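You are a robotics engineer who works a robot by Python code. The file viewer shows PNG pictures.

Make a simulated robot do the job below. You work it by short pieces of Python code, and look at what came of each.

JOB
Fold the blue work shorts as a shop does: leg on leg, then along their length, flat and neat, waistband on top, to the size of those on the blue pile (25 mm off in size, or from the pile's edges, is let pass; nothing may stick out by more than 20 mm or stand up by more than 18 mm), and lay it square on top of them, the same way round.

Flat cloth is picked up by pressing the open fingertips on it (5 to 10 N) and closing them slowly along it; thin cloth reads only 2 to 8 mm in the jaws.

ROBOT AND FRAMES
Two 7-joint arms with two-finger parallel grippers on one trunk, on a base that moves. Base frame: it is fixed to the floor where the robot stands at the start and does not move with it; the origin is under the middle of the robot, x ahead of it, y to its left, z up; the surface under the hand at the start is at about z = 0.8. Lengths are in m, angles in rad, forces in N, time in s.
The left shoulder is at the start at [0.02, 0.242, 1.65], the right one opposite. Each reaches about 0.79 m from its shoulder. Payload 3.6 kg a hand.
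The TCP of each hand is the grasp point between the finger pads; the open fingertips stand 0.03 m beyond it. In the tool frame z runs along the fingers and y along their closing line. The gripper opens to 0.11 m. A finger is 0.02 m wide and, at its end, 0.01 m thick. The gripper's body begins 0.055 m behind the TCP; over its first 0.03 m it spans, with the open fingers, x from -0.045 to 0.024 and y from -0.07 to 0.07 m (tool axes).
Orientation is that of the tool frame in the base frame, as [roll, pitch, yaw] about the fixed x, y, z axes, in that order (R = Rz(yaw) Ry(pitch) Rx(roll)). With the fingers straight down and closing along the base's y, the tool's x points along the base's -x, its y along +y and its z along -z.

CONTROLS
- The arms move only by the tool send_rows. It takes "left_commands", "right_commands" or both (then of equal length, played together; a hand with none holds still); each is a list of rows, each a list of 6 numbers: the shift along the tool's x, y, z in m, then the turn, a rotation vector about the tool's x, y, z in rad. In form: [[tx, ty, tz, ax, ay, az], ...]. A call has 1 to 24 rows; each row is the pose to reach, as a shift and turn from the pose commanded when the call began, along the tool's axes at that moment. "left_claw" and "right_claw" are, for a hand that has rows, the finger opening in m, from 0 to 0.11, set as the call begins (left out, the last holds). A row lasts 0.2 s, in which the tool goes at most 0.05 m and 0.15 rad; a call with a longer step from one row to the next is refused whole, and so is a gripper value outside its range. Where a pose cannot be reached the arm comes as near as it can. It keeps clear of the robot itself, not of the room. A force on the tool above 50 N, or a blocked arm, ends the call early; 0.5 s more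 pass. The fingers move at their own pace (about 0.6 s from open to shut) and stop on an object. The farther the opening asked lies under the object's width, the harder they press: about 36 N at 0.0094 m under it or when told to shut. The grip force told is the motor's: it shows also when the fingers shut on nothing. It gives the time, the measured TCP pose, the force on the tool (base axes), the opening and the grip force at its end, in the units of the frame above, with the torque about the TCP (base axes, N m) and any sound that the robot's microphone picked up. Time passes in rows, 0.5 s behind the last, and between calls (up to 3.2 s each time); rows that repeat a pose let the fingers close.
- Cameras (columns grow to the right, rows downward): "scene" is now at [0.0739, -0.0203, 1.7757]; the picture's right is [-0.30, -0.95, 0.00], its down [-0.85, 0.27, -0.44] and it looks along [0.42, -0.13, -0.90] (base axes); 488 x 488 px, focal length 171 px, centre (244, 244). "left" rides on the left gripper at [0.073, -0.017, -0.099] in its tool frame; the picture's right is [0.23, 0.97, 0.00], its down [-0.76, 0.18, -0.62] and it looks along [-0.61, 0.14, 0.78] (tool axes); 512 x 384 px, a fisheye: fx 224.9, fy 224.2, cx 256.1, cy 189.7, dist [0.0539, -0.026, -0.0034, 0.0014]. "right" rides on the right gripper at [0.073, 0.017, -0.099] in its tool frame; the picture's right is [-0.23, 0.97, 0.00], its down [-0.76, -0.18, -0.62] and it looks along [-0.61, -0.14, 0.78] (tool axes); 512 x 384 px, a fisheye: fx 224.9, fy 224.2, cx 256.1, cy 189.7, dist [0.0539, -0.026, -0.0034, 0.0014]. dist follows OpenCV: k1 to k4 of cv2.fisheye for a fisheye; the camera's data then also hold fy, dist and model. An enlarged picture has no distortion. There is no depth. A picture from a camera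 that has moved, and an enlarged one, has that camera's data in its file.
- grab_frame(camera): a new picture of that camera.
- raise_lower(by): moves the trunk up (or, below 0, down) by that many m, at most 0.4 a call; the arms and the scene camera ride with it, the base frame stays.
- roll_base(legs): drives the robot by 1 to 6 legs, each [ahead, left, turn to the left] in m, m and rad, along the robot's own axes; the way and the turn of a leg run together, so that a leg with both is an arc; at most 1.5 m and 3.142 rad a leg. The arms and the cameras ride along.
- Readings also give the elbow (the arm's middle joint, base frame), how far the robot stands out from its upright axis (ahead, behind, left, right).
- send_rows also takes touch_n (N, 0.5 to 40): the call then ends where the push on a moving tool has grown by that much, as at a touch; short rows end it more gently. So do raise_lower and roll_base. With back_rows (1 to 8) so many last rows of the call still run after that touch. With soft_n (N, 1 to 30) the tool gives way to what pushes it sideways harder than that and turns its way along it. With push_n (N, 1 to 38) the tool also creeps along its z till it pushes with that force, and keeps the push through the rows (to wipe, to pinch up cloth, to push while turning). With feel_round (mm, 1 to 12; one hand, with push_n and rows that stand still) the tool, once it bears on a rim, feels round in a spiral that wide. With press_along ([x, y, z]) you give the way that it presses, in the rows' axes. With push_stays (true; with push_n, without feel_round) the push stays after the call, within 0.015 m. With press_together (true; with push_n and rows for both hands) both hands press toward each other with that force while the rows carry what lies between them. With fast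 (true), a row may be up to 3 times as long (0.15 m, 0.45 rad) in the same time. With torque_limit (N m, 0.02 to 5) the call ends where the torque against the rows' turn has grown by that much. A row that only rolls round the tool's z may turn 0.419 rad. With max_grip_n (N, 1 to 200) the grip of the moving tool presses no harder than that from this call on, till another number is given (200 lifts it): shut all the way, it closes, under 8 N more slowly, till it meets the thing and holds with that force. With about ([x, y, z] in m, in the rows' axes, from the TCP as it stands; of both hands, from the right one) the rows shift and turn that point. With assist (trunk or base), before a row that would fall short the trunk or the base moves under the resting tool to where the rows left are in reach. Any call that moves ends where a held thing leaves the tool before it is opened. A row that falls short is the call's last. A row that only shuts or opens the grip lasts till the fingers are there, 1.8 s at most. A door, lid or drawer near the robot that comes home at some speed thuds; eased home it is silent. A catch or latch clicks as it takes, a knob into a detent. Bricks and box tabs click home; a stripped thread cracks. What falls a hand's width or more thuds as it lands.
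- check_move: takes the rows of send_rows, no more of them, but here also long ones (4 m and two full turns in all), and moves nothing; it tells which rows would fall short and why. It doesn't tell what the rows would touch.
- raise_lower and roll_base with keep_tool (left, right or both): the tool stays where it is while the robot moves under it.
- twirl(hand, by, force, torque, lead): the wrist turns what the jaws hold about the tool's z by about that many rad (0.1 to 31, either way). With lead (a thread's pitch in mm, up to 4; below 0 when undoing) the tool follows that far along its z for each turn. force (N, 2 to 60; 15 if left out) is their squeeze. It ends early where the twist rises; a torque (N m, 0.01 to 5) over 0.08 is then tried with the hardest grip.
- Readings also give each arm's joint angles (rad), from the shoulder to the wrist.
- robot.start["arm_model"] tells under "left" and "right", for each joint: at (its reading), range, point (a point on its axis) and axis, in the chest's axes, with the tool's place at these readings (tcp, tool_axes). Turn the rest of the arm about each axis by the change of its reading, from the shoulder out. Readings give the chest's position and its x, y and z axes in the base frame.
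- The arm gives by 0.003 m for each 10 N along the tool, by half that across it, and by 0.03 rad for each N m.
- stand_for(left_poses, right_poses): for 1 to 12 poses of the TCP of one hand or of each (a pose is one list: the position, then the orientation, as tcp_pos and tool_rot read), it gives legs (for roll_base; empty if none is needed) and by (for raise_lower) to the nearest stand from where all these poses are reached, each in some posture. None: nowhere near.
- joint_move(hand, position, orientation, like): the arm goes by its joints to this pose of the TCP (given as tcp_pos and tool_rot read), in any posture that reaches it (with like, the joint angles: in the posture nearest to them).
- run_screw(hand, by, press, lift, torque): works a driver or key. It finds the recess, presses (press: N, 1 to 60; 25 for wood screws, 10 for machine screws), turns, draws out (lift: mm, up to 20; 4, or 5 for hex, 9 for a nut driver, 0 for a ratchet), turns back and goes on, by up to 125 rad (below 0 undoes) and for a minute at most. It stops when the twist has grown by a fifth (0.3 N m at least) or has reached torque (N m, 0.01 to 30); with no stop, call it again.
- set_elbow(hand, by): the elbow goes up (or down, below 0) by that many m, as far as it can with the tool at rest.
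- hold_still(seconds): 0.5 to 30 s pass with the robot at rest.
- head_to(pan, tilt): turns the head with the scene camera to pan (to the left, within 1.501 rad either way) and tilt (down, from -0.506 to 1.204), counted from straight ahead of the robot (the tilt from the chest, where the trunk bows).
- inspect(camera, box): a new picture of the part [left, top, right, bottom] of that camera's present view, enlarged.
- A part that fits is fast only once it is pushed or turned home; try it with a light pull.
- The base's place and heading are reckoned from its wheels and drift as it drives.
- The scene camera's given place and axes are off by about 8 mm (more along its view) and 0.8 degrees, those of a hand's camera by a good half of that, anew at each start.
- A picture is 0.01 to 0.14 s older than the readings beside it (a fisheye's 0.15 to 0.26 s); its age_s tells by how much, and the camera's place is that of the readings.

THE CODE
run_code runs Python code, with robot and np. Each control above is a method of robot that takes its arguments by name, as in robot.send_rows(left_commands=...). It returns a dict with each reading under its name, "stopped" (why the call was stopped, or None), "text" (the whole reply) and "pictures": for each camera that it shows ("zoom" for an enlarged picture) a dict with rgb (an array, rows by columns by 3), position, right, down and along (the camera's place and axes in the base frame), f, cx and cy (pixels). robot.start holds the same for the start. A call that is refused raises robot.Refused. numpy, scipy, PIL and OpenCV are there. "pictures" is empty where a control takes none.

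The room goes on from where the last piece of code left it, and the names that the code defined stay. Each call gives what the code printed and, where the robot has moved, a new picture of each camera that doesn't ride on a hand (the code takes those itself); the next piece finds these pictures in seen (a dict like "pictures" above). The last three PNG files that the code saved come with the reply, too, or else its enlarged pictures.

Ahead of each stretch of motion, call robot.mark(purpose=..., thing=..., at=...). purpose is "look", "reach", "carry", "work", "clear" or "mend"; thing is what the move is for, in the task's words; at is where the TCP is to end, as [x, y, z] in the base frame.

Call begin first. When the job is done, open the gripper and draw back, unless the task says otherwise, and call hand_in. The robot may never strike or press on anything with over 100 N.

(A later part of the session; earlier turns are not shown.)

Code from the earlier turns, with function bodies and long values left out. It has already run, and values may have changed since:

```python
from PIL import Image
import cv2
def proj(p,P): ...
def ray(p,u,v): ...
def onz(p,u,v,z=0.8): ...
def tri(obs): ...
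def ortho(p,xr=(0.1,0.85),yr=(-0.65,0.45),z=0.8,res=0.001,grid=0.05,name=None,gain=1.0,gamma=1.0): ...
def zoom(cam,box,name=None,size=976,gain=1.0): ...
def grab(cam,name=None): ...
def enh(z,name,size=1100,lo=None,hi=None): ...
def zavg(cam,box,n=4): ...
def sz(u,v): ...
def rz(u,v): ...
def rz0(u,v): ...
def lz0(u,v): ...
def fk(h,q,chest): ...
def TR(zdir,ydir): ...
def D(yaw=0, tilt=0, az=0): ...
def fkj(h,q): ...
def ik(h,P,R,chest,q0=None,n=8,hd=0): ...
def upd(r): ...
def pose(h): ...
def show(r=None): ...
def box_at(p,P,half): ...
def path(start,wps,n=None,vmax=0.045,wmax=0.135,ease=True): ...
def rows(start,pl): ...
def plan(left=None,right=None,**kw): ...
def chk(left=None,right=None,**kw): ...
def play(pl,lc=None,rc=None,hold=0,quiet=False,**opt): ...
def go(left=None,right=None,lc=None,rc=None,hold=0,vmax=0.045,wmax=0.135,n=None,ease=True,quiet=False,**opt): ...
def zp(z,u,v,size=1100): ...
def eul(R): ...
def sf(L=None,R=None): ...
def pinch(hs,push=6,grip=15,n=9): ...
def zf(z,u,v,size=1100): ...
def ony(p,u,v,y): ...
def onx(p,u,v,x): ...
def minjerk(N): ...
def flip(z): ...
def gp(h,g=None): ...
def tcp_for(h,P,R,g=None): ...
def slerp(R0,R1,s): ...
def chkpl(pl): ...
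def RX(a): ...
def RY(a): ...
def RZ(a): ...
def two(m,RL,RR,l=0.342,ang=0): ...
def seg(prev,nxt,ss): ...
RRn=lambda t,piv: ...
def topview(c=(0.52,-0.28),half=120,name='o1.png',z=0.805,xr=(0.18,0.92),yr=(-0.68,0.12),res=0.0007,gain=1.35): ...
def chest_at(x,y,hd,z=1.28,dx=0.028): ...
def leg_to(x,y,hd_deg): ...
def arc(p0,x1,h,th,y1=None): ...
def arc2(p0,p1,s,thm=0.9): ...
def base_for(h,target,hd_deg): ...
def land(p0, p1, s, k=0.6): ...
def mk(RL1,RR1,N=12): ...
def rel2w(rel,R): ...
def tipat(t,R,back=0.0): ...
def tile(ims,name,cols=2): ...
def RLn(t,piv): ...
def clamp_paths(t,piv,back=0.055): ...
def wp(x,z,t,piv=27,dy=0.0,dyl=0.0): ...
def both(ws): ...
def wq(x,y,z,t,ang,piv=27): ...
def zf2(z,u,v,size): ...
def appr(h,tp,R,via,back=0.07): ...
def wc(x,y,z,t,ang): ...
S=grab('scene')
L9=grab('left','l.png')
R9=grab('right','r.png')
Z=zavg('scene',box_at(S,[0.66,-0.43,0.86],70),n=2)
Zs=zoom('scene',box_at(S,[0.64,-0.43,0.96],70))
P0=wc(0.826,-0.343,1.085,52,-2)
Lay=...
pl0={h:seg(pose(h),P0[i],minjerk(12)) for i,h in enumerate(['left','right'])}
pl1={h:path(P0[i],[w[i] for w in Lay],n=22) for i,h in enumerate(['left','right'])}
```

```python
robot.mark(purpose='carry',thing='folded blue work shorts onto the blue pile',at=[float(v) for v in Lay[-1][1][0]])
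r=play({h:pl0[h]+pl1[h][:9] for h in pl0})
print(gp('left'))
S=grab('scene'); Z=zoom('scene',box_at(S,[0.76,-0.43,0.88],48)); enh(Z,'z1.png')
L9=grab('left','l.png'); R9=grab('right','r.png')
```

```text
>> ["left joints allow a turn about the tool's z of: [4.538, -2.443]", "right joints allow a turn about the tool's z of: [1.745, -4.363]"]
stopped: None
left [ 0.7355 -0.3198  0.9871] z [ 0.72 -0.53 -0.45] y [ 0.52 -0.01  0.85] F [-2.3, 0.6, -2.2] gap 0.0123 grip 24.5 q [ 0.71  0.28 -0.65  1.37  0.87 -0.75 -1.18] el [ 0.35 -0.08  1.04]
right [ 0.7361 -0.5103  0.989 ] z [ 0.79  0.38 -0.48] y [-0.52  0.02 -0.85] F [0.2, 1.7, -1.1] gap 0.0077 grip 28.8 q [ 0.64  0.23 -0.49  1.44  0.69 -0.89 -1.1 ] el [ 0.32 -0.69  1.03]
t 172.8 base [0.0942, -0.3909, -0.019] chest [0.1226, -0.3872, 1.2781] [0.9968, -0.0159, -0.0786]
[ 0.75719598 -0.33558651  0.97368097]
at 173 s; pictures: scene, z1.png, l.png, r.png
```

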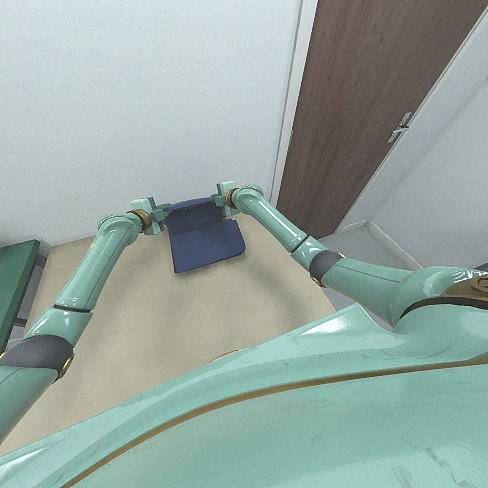

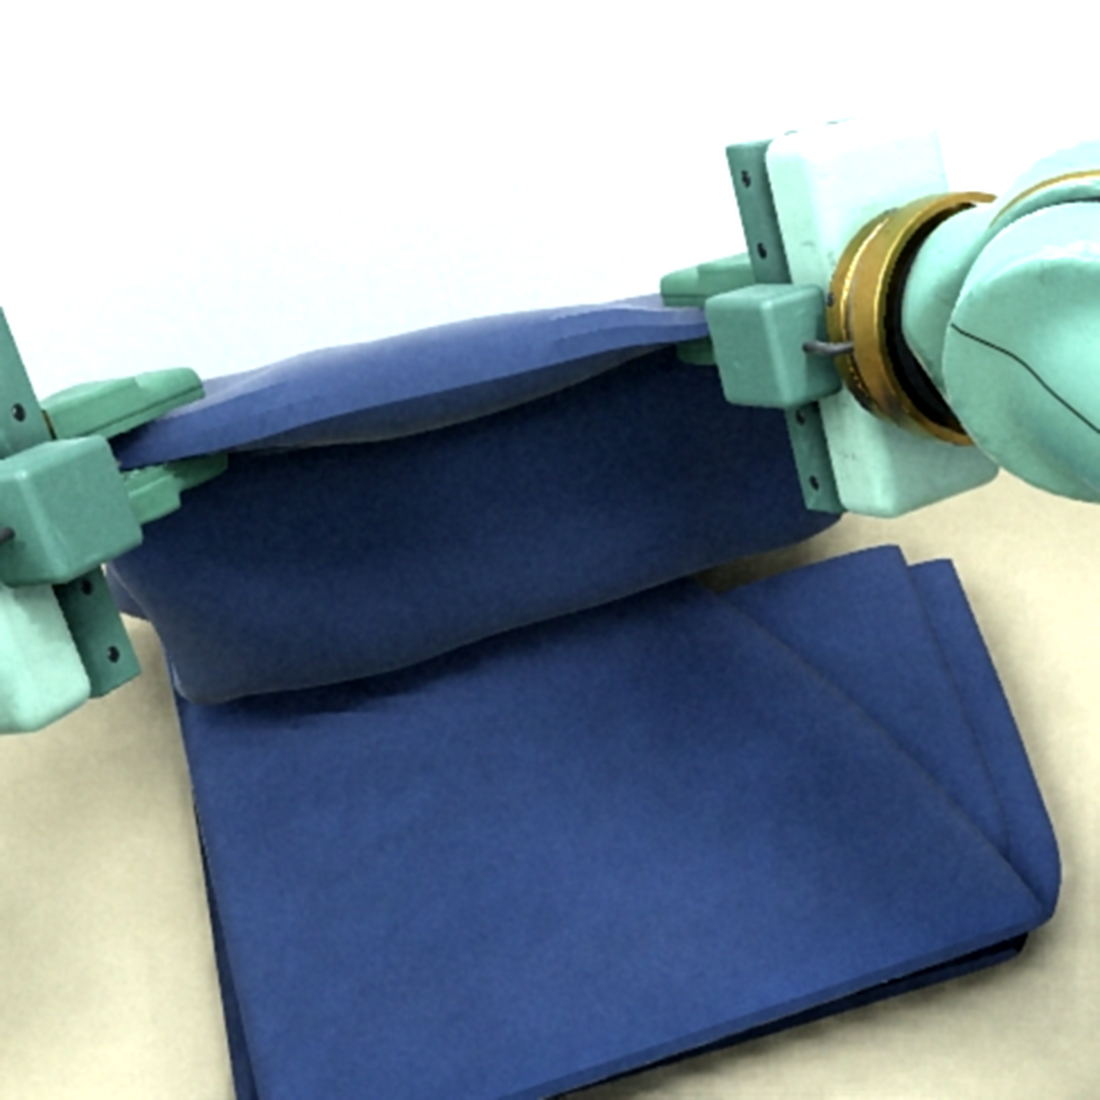

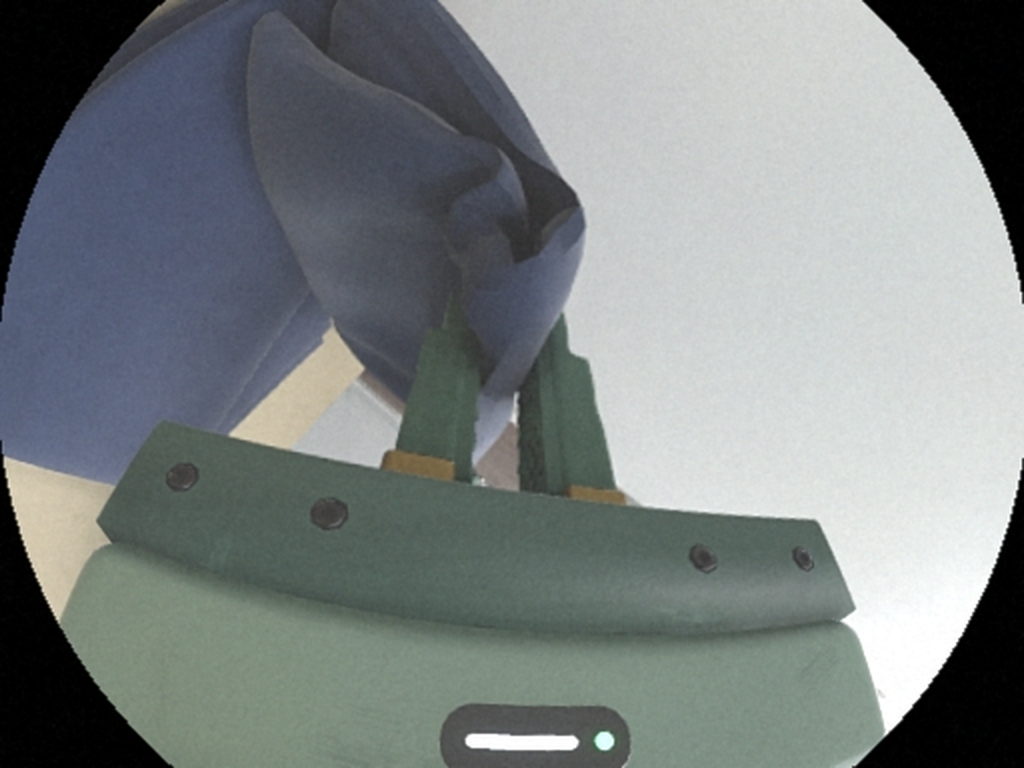

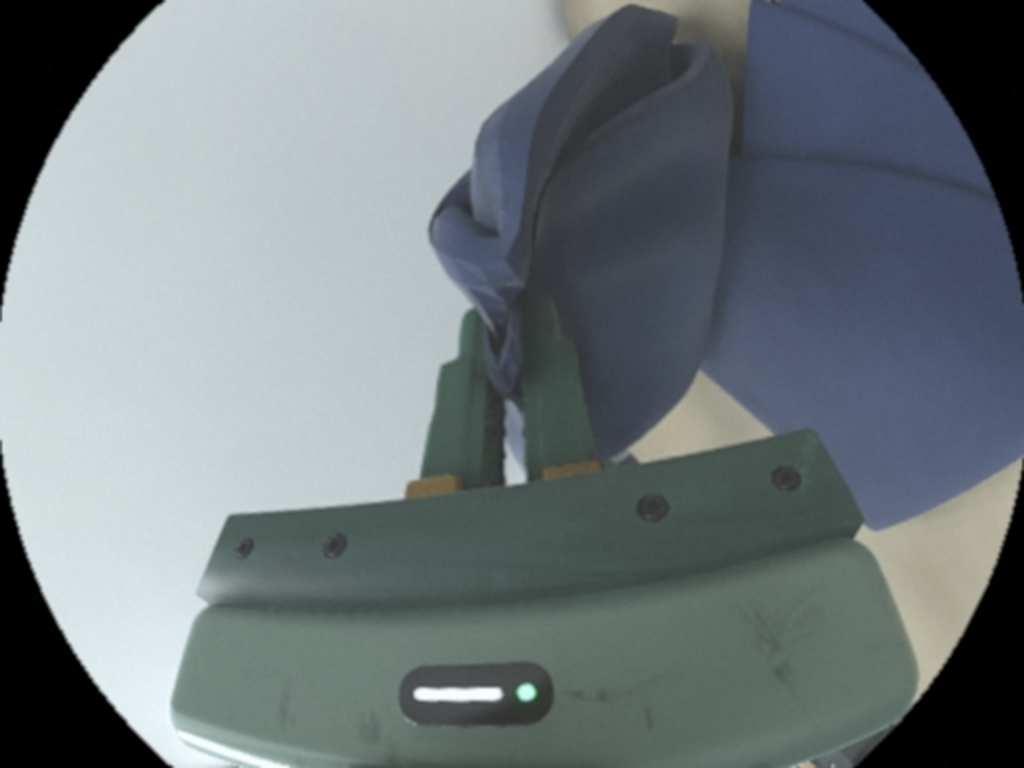

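```python
r=go(**both([wc(0.735,-0.334,0.962,59,-2),wc(0.69,-0.332,0.922,62,-2),Lay[3],Lay[4]]),vmax=0.016)
print(gp('left'),gp('right'))
S=grab('scene'); Z=zavg('scene',box_at(S,[0.70,-0.43,0.84],50),n=2); enh(Z,'z1.png')
ortho(Z,xr=(0.5,0.95),yr=(-0.64,-0.2),z=0.84,res=0.0005,gain=1.4,name='o1.png')
L9=grab('left'); R9=grab('right'); tile([Image.fromarray(p['rgb'][::-1,::-1]).resize((768,576),Image.LANCZOS) for p in (L9,R9)],'z2.png')
```

```text
>> ["left joints allow a turn about the tool's z of: [4.363, -1.745]", "right joints allow a turn about the tool's z of: [1.222, -4.363]"]
stopped: None
left [ 0.5805 -0.3144  0.8638] z [ 0.76 -0.53 -0.38] y [ 0.44 -0.02  0.9 ] F [-2.0, 0.8, -1.2] gap 0.0123 grip 24.9 q [ 0.16  0.34 -0.61  1.64  0.42 -0.39 -1.23] el [ 0.2  -0.06  0.98]
right [ 0.5811 -0.5055  0.8653] z [ 0.84  0.38 -0.4 ] y [-0.44  0.02 -0.9 ] F [1.2, 1.6, -0.6] gap 0.0077 grip 28.6 q [ 0.07  0.26 -0.46  1.69  0.29 -0.46 -1.19] el [ 0.16 -0.7   0.97]
t 176.4 base [0.0942, -0.3909, -0.019] chest [0.1224, -0.3872, 1.278] [0.9968, -0.0159, -0.0785]
[ 0.60323276 -0.33024759  0.85230758] [ 0.60615355 -0.49407093  0.8533964 ]
at 177 s; pictures: scene, z1.png, o1.png, z2.png
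```

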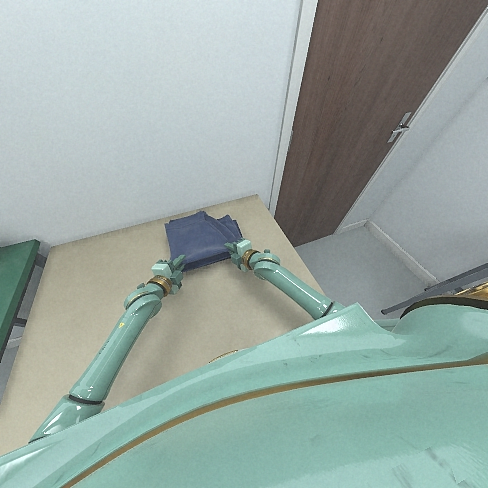

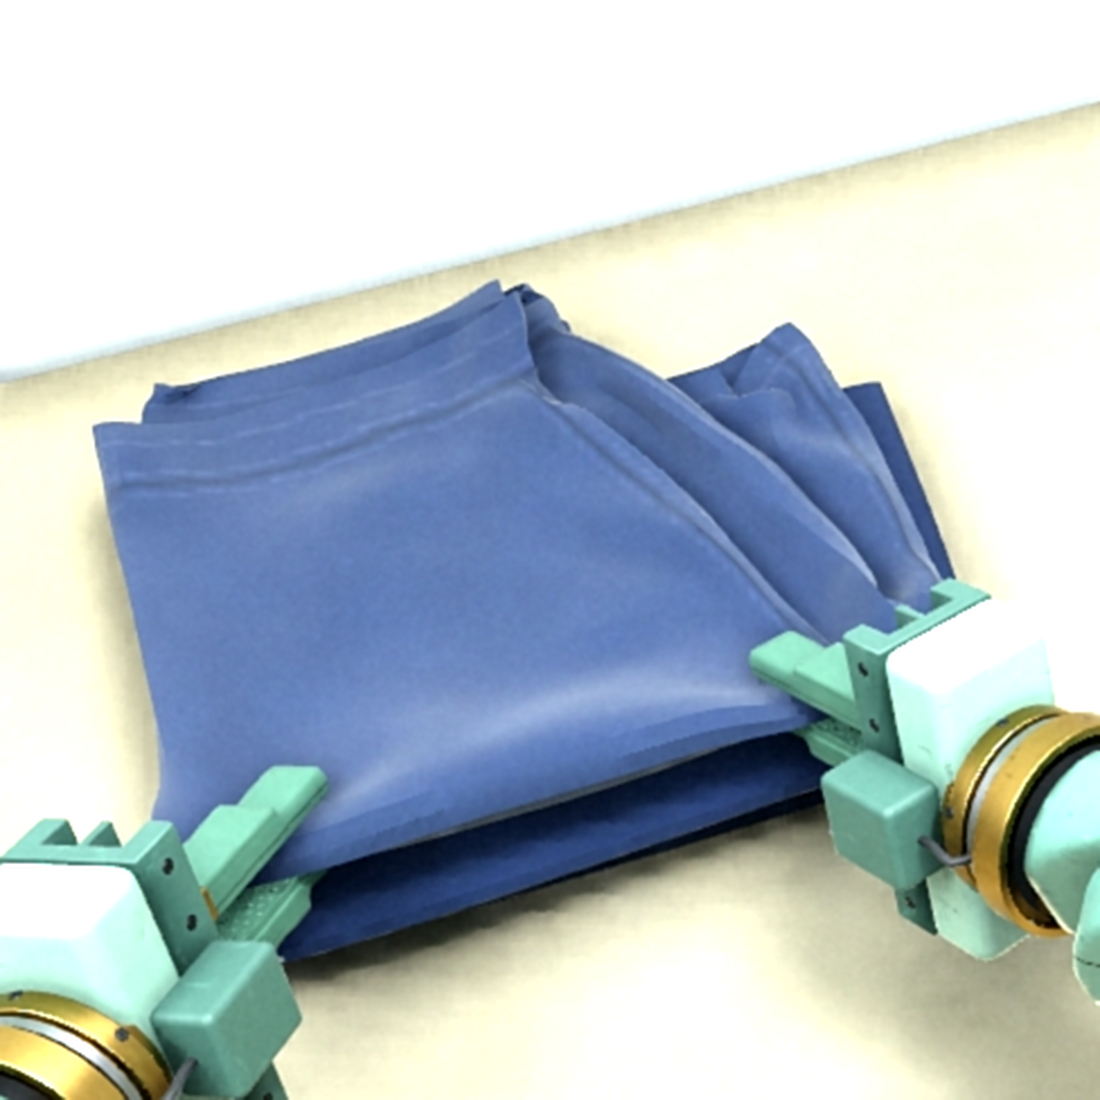

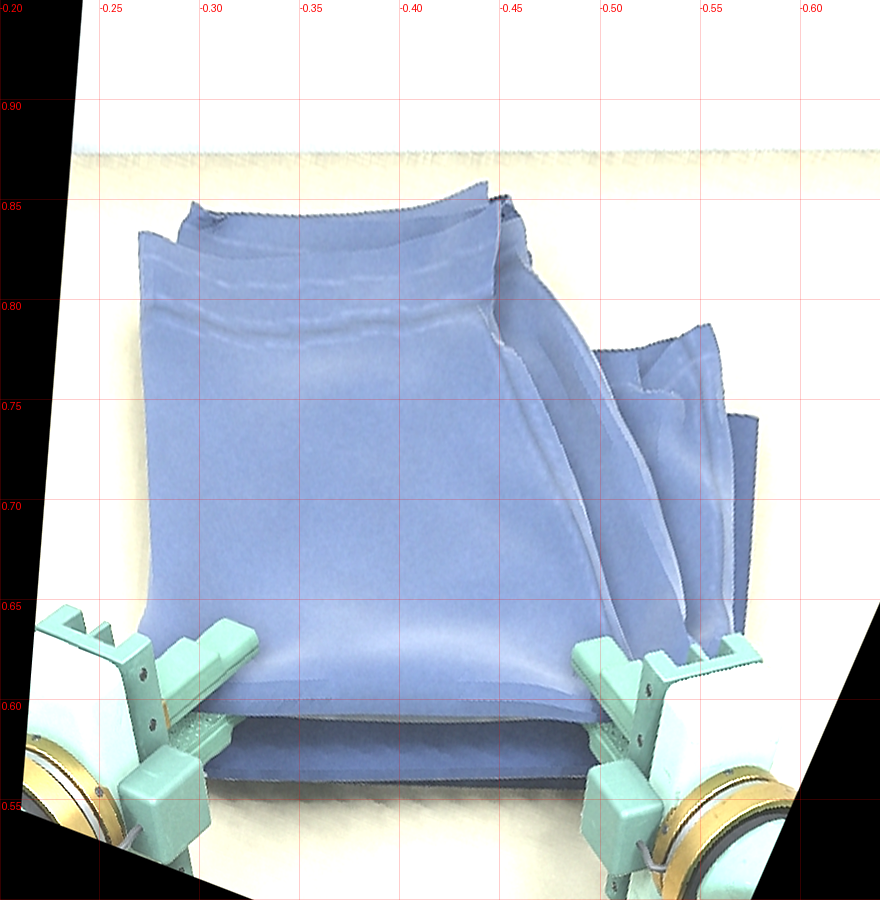

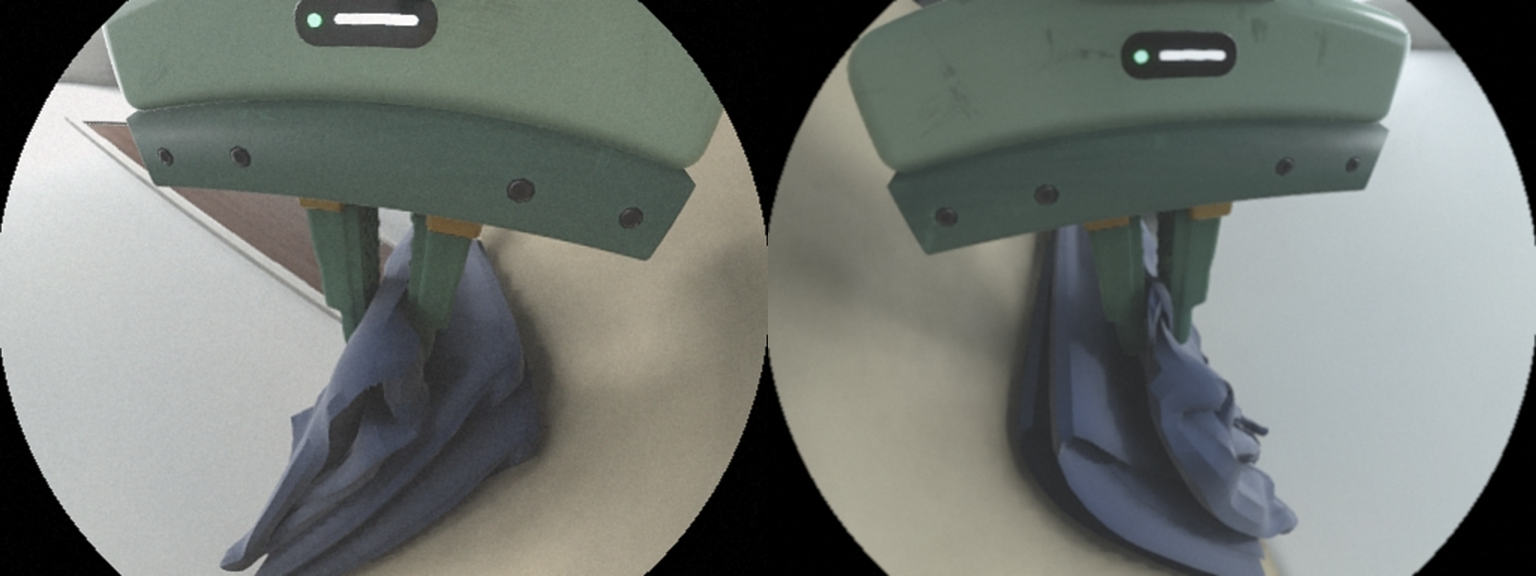

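```python
robot.mark(purpose='clear',thing='folded blue work shorts on the pile',at=[0.49,-0.55,0.88])
r=play({h:[pose(h)]*3 for h in ['left','right']},lc=0.03,rc=0.028,quiet=True)
W={}
for h,s in [('left',1),('right',-1)]:
    p,R=pose(h); W[h]=[(p+np.array([-0.03,0.006*s,0.001]),R),(p+np.array([-0.06,0.018*s,0.004]),R),(p+np.array([-0.095,0.045*s,0.015]),R)]
go(**W,vmax=0.018)
S=grab('scene'); Z=zavg('scene',box_at(S,[0.70,-0.43,0.84],50),n=3); enh(Z,'z1.png')
ortho(Z,xr=(0.5,0.95),yr=(-0.64,-0.2),z=0.845,res=0.0005,gain=1.4,name='o1.png')
L9=grab('left'); R9=grab('right'); tile([Image.fromarray(p['rgb'][::-1,::-1]).resize((768,576),Image.LANCZOS) for p in (L9,R9)],'z2.png')
```

```text
>> ["left joints allow a turn about the tool's z of: [4.363, -1.745]", "right joints allow a turn about the tool's z of: [1.222, -4.363]"]
  >> ["left joints allow a turn about the tool's z of: [4.363, -2.443]", "right joints allow a turn about the tool's z of: [1.92, -4.363]"]
stopped: None
left [ 0.4855 -0.2694  0.8787] z [ 0.76 -0.53 -0.38] y [ 0.44 -0.02  0.9 ] F [-2.7, 1.8, -0.7] gap 0.0301 grip 0.0 q [-0.18  0.48 -0.48  1.97  0.38 -0.39 -1.23] el [ 0.1  -0.01  1.  ]
right [ 0.4865 -0.5507  0.8804] z [ 0.83  0.38 -0.4 ] y [-0.44  0.02 -0.9 ] F [0.4, 0.1, -0.5] gap 0.0276 grip 0.1 q [-0.25  0.42 -0.36  2.01  0.25 -0.44 -1.14] el [ 0.07 -0.75  0.99]
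t 180.3 base [0.0942, -0.3909, -0.019] chest [0.1221, -0.3872, 1.2779] [0.9968, -0.0159, -0.0784]
at 180 s; pictures: scene, z1.png, o1.png, z2.png
```

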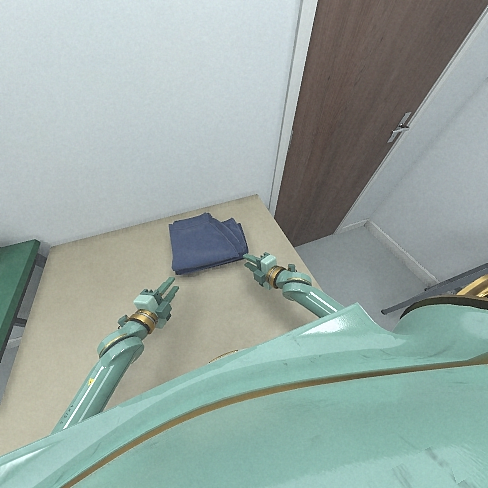

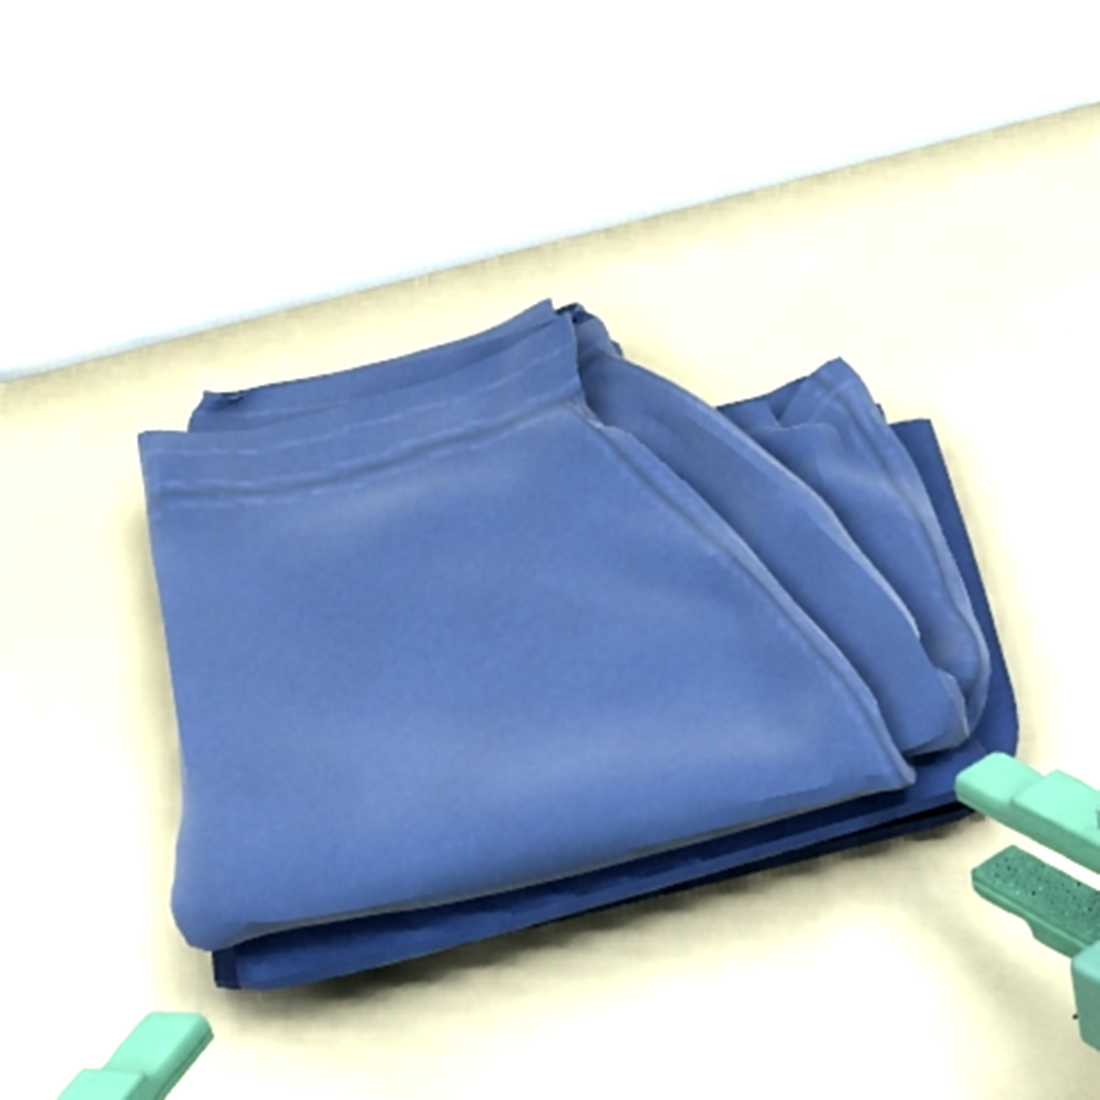

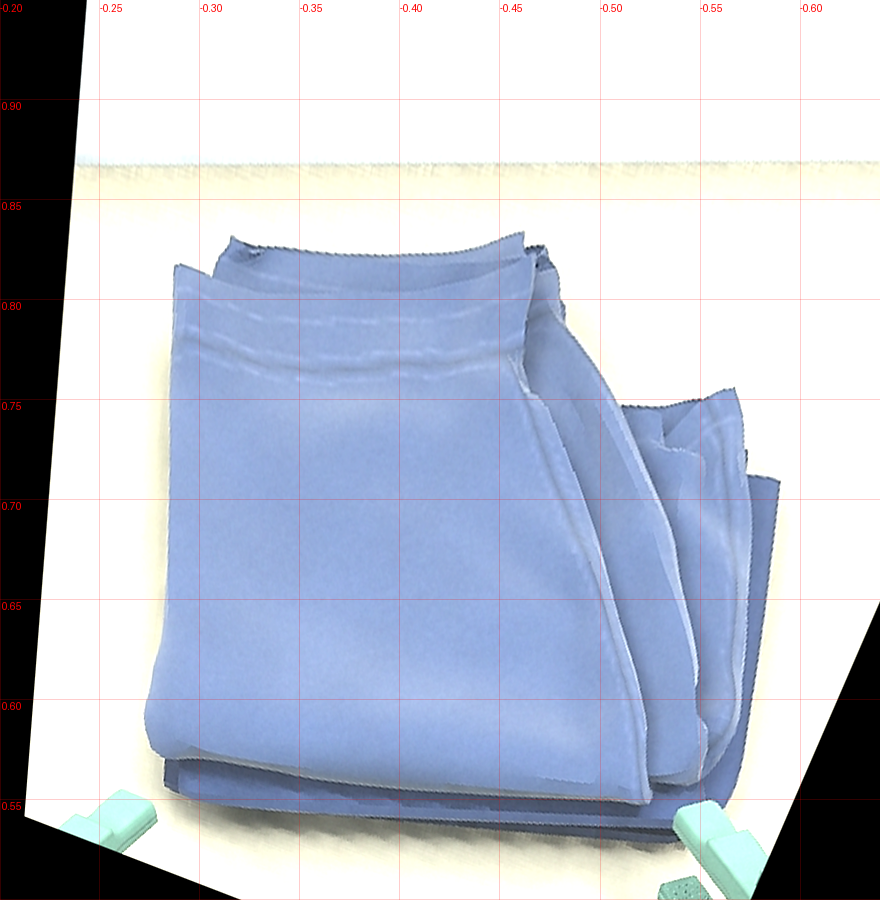

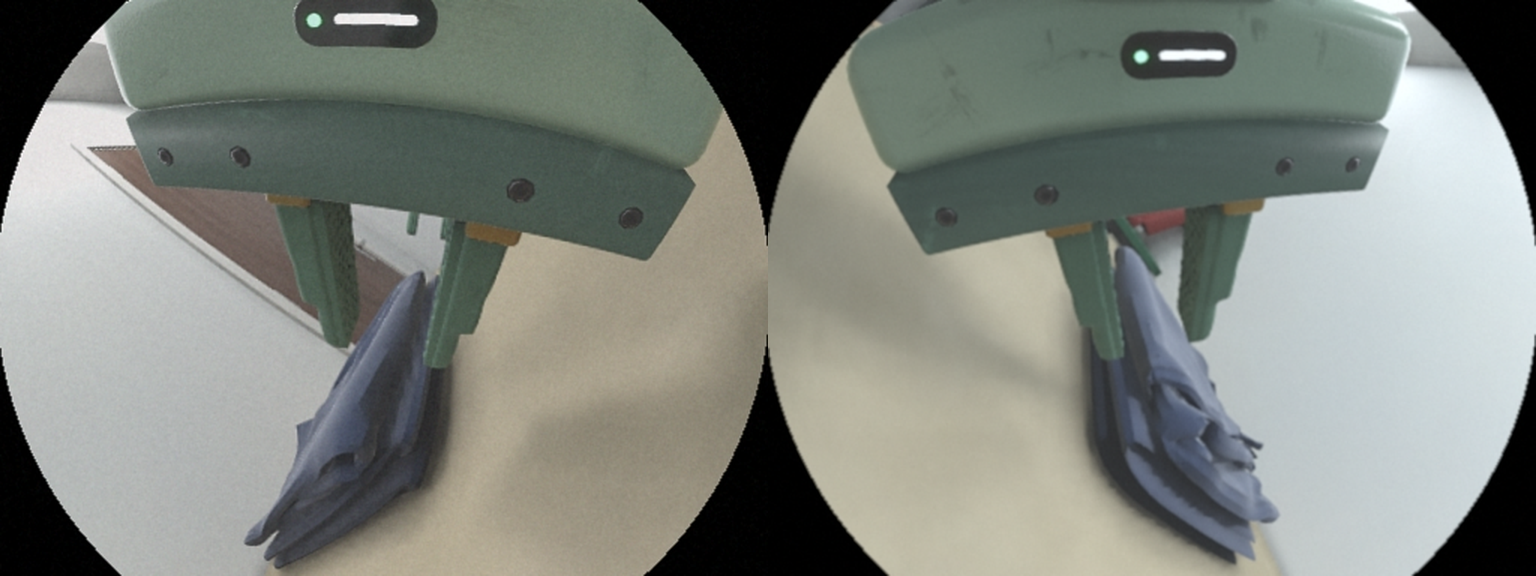

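```python
ZS=zavg('scene',box_at(S,[0.69,-0.43,0.84],44),n=4)
ZL=zavg('left',box_at(L9,[0.66,-0.33,0.84],90),n=4); ZR=zavg('right',box_at(R9,[0.64,-0.52,0.84],95),n=4)
def view(z,c,name,size=1300,fov=None,gain=None):
    # re-render a zoom as an upright pinhole view aimed at point c
    a=np.array(c,float)-z['position']; dist=np.linalg.norm(a); a/=dist
    rt=np.cross(a,[0,0,1.]); rt/=np.linalg.norm(rt); dn=np.cross(a,rt)
    f=size/2/np.tan(np.radians(fov/2)); H=int(size*0.55)
    v={'position':z['position'],'right':rt,'down':dn,'along':a,'f':f,'cx':size/2,'cy':H/2}
    U,V=np.meshgrid(np.arange(size),np.arange(H))
    P=z['position']+a+((U-size/2)/f)[...,None]*rt+((V-H/2)/f)[...,None]*dn
    uv=proj(z,P).astype(np.float32); v['rgb']=cv2.remap(z['rgb'],uv[...,0],uv[...,1],cv2.INTER_CUBIC)
    enh(v,name,size); return v
VL=view(ZL,[0.66,-0.37,0.84],'z2.png',fov=52); VR=view(ZR,[0.64,-0.50,0.84],'z3.png',fov=56)
enh(ZS,'z1.png',1300)
print(ZL['position'],ZR['position'])
```

```text
Traceback (most recent call last):
  File "code82", line 3, in <module>
    ZL=zavg('left',box_at(L9,[0.66,-0.33,0.84],90),n=4); ZR=zavg('right',box_at(R9,[0.64,-0.52,0.84],95),n=4)
  File "code4", line 14, in zavg
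    zs=[zoom(cam,box) for i in range(n)]
        ~~~~^^^^^^^^^
  File "code2", line 52, in zoom
    z=robot.inspect(camera=cam,box=[int(b) for b in box])['pictures']['zoom']
      ~~~~~~~~~~~~~^^^^^^^^^^^^^^^^^^^^^^^^^^^^^^^^^^^^^^
Refused: -16 is not a number from 0 to 384
at 180 s; pictures: 429_zoom.png, 430_zoom.png, 431_zoom.png
```

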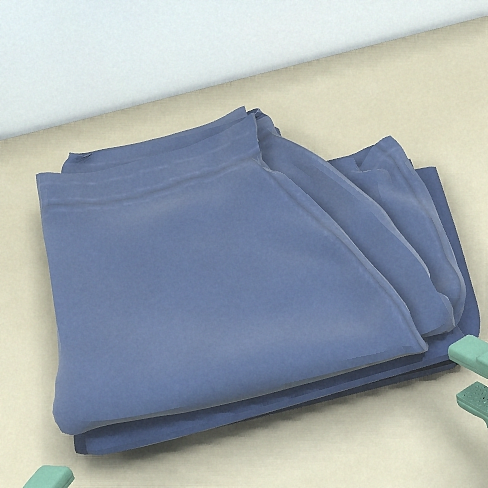

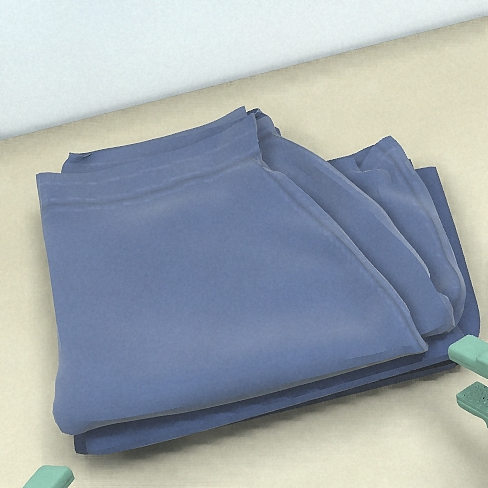

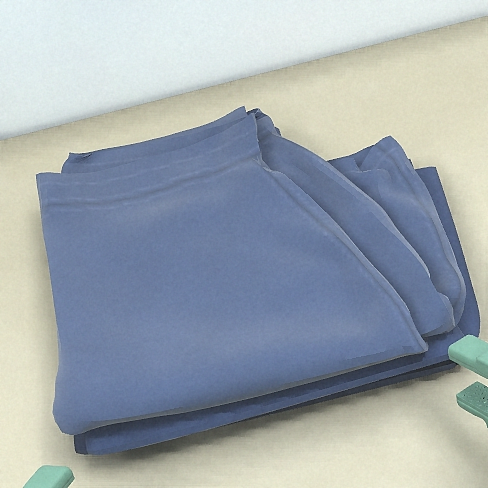

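```python
def view(z,c,name,size=1400,fov=None,asp=0.5):
    a=np.array(c,float)-z['position']; dist=np.linalg.norm(a); a/=dist
    rt=np.cross(a,[0,0,1.]); rt/=np.linalg.norm(rt); dn=np.cross(a,rt)
    f=size/2/np.tan(np.radians(fov/2)); H=int(size*asp)
    v={'position':z['position'],'right':rt,'down':dn,'along':a,'f':f,'cx':size/2,'cy':H/2}
    U,V=np.meshgrid(np.arange(size),np.arange(H))
    P=z['position']+a+((U-size/2)/f)[...,None]*rt+((V-H/2)/f)[...,None]*dn
    uv=proj(z,P).astype(np.float32); v['rgb']=cv2.remap(z['rgb'],uv[...,0],uv[...,1],cv2.INTER_CUBIC)
    enh(v,name,size); return v
ZL=zavg('left',[180,0,400,220],n=4); ZR=zavg('right',[130,0,360,230],n=4)
VL=view(ZL,[0.62,-0.37,0.84],'z2.png',fov=58); VR=view(ZR,[0.62,-0.48,0.84],'z3.png',fov=62)
enh(ZS,'z1.png',1300)
print(ZL['position'],ZR['position'])
```

```text
[ 0.4386 -0.1555  0.8858] [ 0.4212 -0.6562  0.8909]
at 180 s; pictures: z2.png, z3.png, z1.png
```

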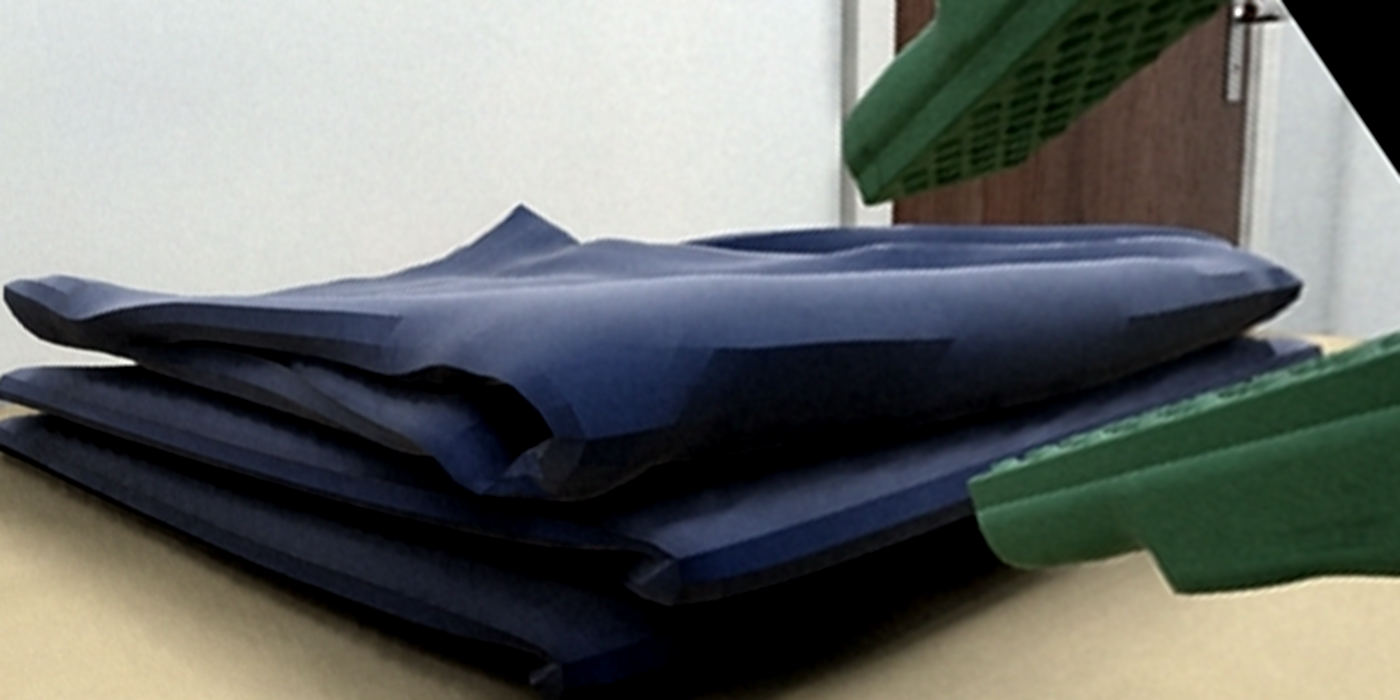

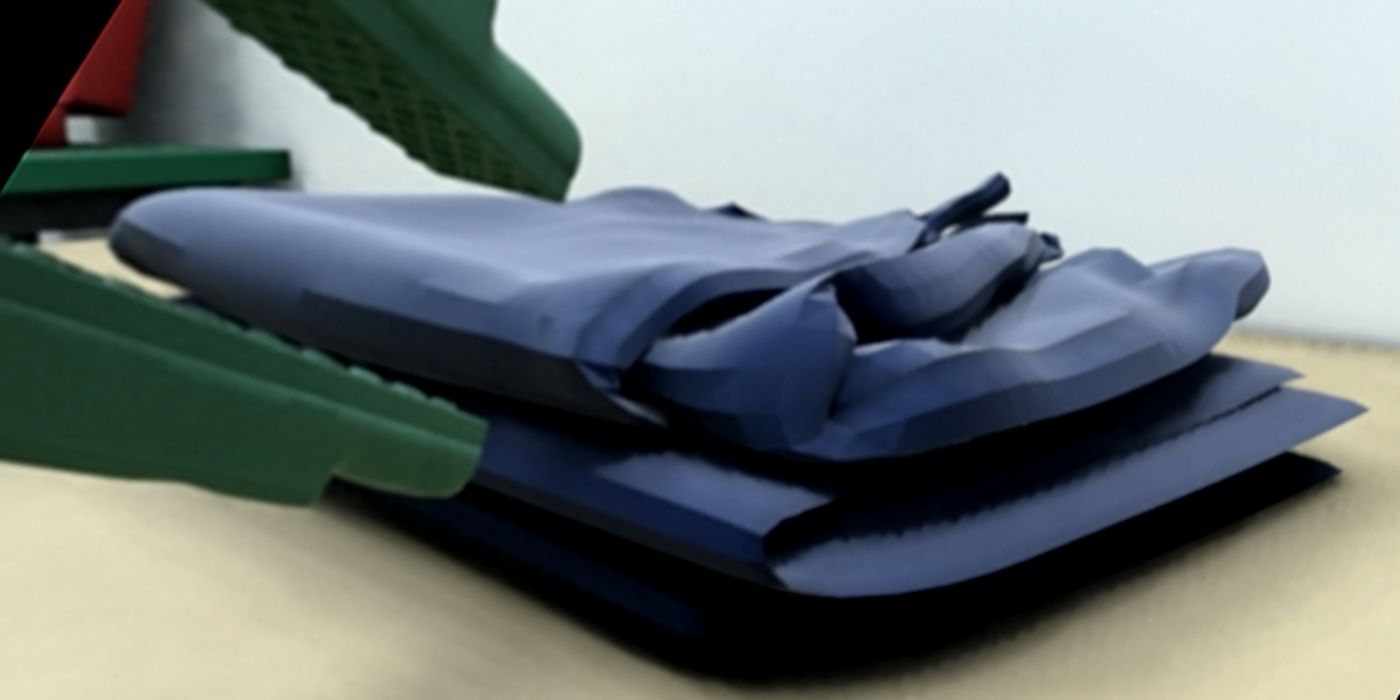

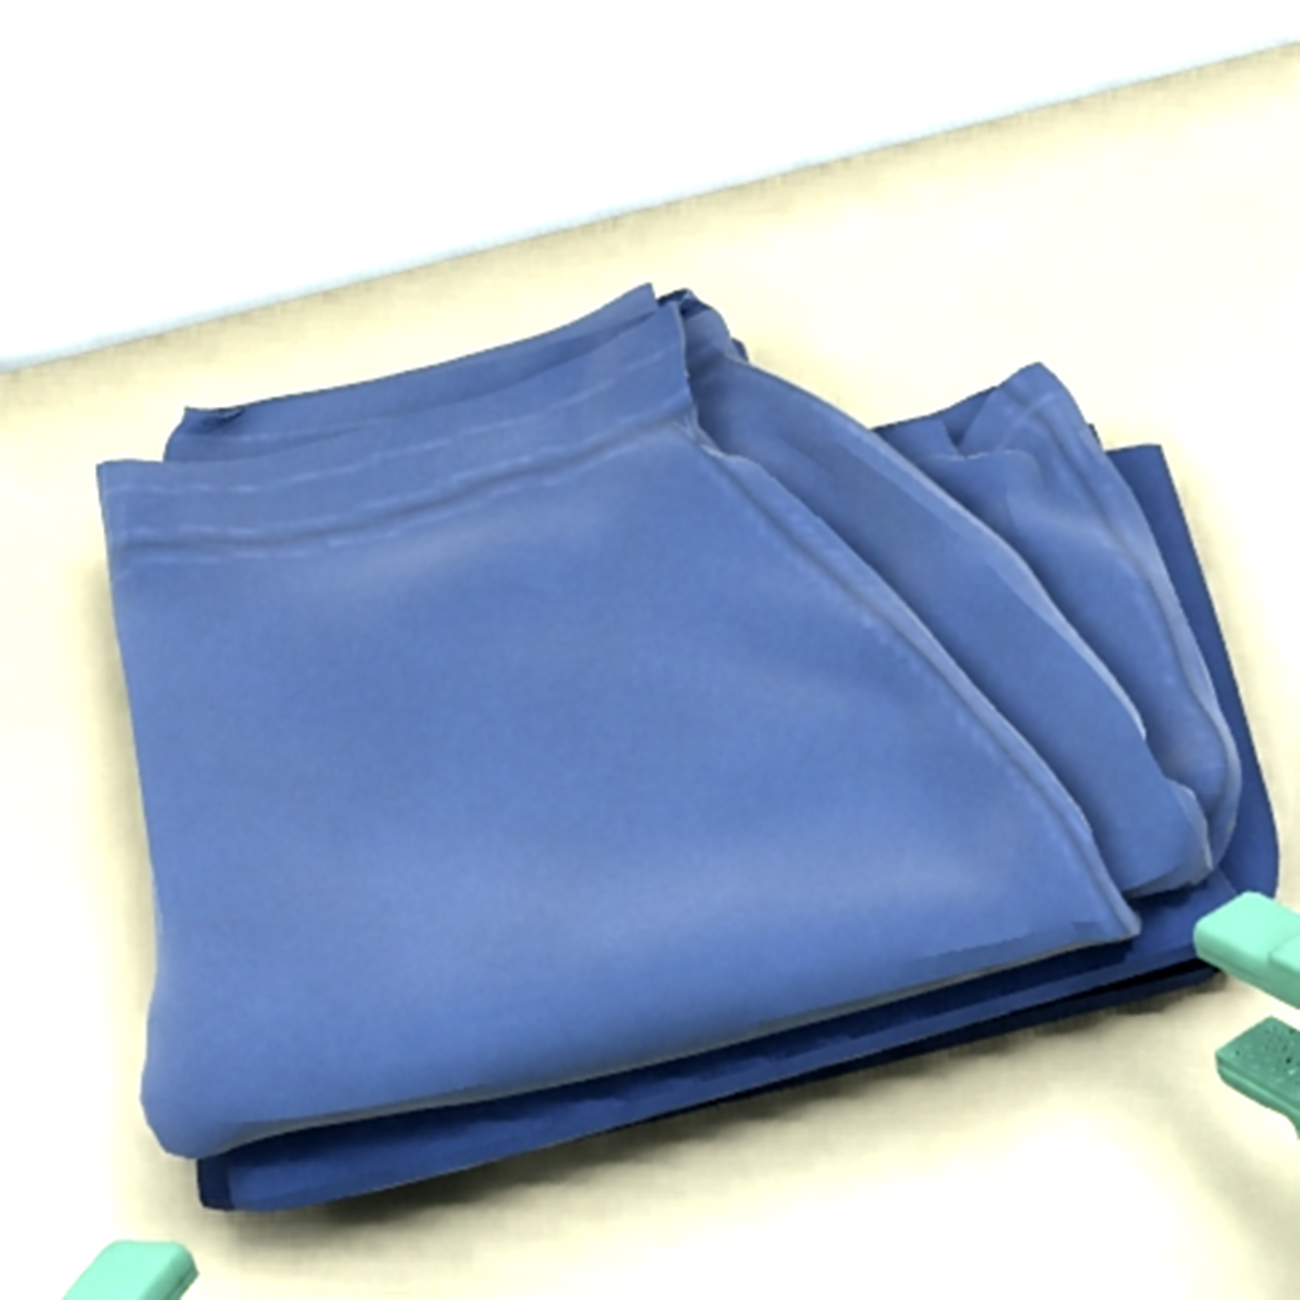

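```python
def zs(u,v): return zp(ZS,u,v,1300)
for n,o in [('waist L',[(VL,10,287),zs(97,464)]),
 ('waist R peak',[(VL,521,205),(VR,1000,174),zs(672,300)]),
 ('waist R peak b',[(VL,521,205),(VR,1000,174)]),
 ('waist R 2nd',[(VR,1027,213),zs(650,283)]),
 ('inner L',[(VR,735,203),zs(187,407)]),
 ('fold R',[(VL,1302,287),(VR,590,372),zs(1140,925)]),
 ('inner fold R',[(VR,825,287),zs(1190,790)]),
 ('hem corner',[(VR,1258,252),zs(1038,363)]),
 ('pile far R low',[(VR,1368,408),zs(1160,445)]),
 ('pile far R top',[(VR,1300,375),zs(1095,425)]),
 ('pile near L top',[(VL,680,562),zs(232,1180)]),
 ('pile near L low',[(VL,548,690),zs(203,1205)]),
 ('pile near R top',[(VL,1320,347),(VR,765,540)]),
 ('fold L',[(VL,555,470),zs(160,1140)])]:
    X,e=tri(o); print(n,X.round(3),e)
print('fold top from L', [onx(VL,u,v,0.595).round(3).tolist() for u,v in [(600,282),(800,275),(1000,262),(1150,258)]])
print('fold top from R', [onx(VR,u,v,0.595).round(3).tolist() for u,v in [(200,187),(400,205),(700,262)]])
print('hip top', [ony(VR,u,v,y).round(3).tolist() for u,v,y in [(1000,224,-0.50),(900,250,-0.52),(1100,250,-0.535),(640,188,-0.29)]])
print('left edge top',[ony(VL,u,v,-0.29).round(3).tolist() for u,v in [(50,276),(200,305),(390,315)]])
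```

```text
waist L [ 0.808 -0.293  0.85 ] [0.0049, 0.0049]
waist R peak [ 0.791 -0.466  0.871] [0.0075, 0.0045, 0.0037]
waist R peak b [ 0.788 -0.467  0.87 ] [0.0056, 0.0056]
waist R 2nd [ 0.819 -0.462  0.859] [0.0011, 0.0011]
inner L [ 0.822 -0.319  0.856] [0.0023, 0.0023]
fold R [ 0.541 -0.525  0.851] [0.0071, 0.0027, 0.005]
inner fold R [ 0.573 -0.548  0.866] [0.0002, 0.0002]
hem corner [ 0.743 -0.564  0.859] [0.0008, 0.0008]
pile far R low [ 0.726 -0.596  0.825] [0.0004, 0.0004]
pile far R top [ 0.738 -0.579  0.829] [0.0001, 0.0001]
pile near L top [ 0.564 -0.29   0.828] [0.0073, 0.0073]
pile near L low [ 0.575 -0.276  0.807] [0.0045, 0.0045]
pile near R top [ 0.54  -0.561  0.83 ] [0.0049, 0.0049]
fold L [ 0.576 -0.277  0.841] [0.0055, 0.0055]
fold top from L [[0.595, -0.313, 0.862], [0.595, -0.373, 0.858], [0.595, -0.465, 0.855], [0.595, -0.572, 0.848]]
fold top from R [[0.595, -0.29, 0.872], [0.595, -0.399, 0.871], [0.595, -0.502, 0.864]]
hip top [[0.726, -0.5, 0.864], [0.641, -0.52, 0.864], [0.713, -0.535, 0.86], [0.794, -0.29, 0.864]]
left edge top [[0.764, -0.29, 0.853], [0.691, -0.29, 0.852], [0.625, -0.29, 0.856]]
at 180 s; pictures: none, as the robot has not moved
```

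```python
p=grab('scene','s.png'); l=grab('left','l.png'); r=grab('right','r.png')
```

```text
at 180 s; pictures: s.png, l.png, r.png
```

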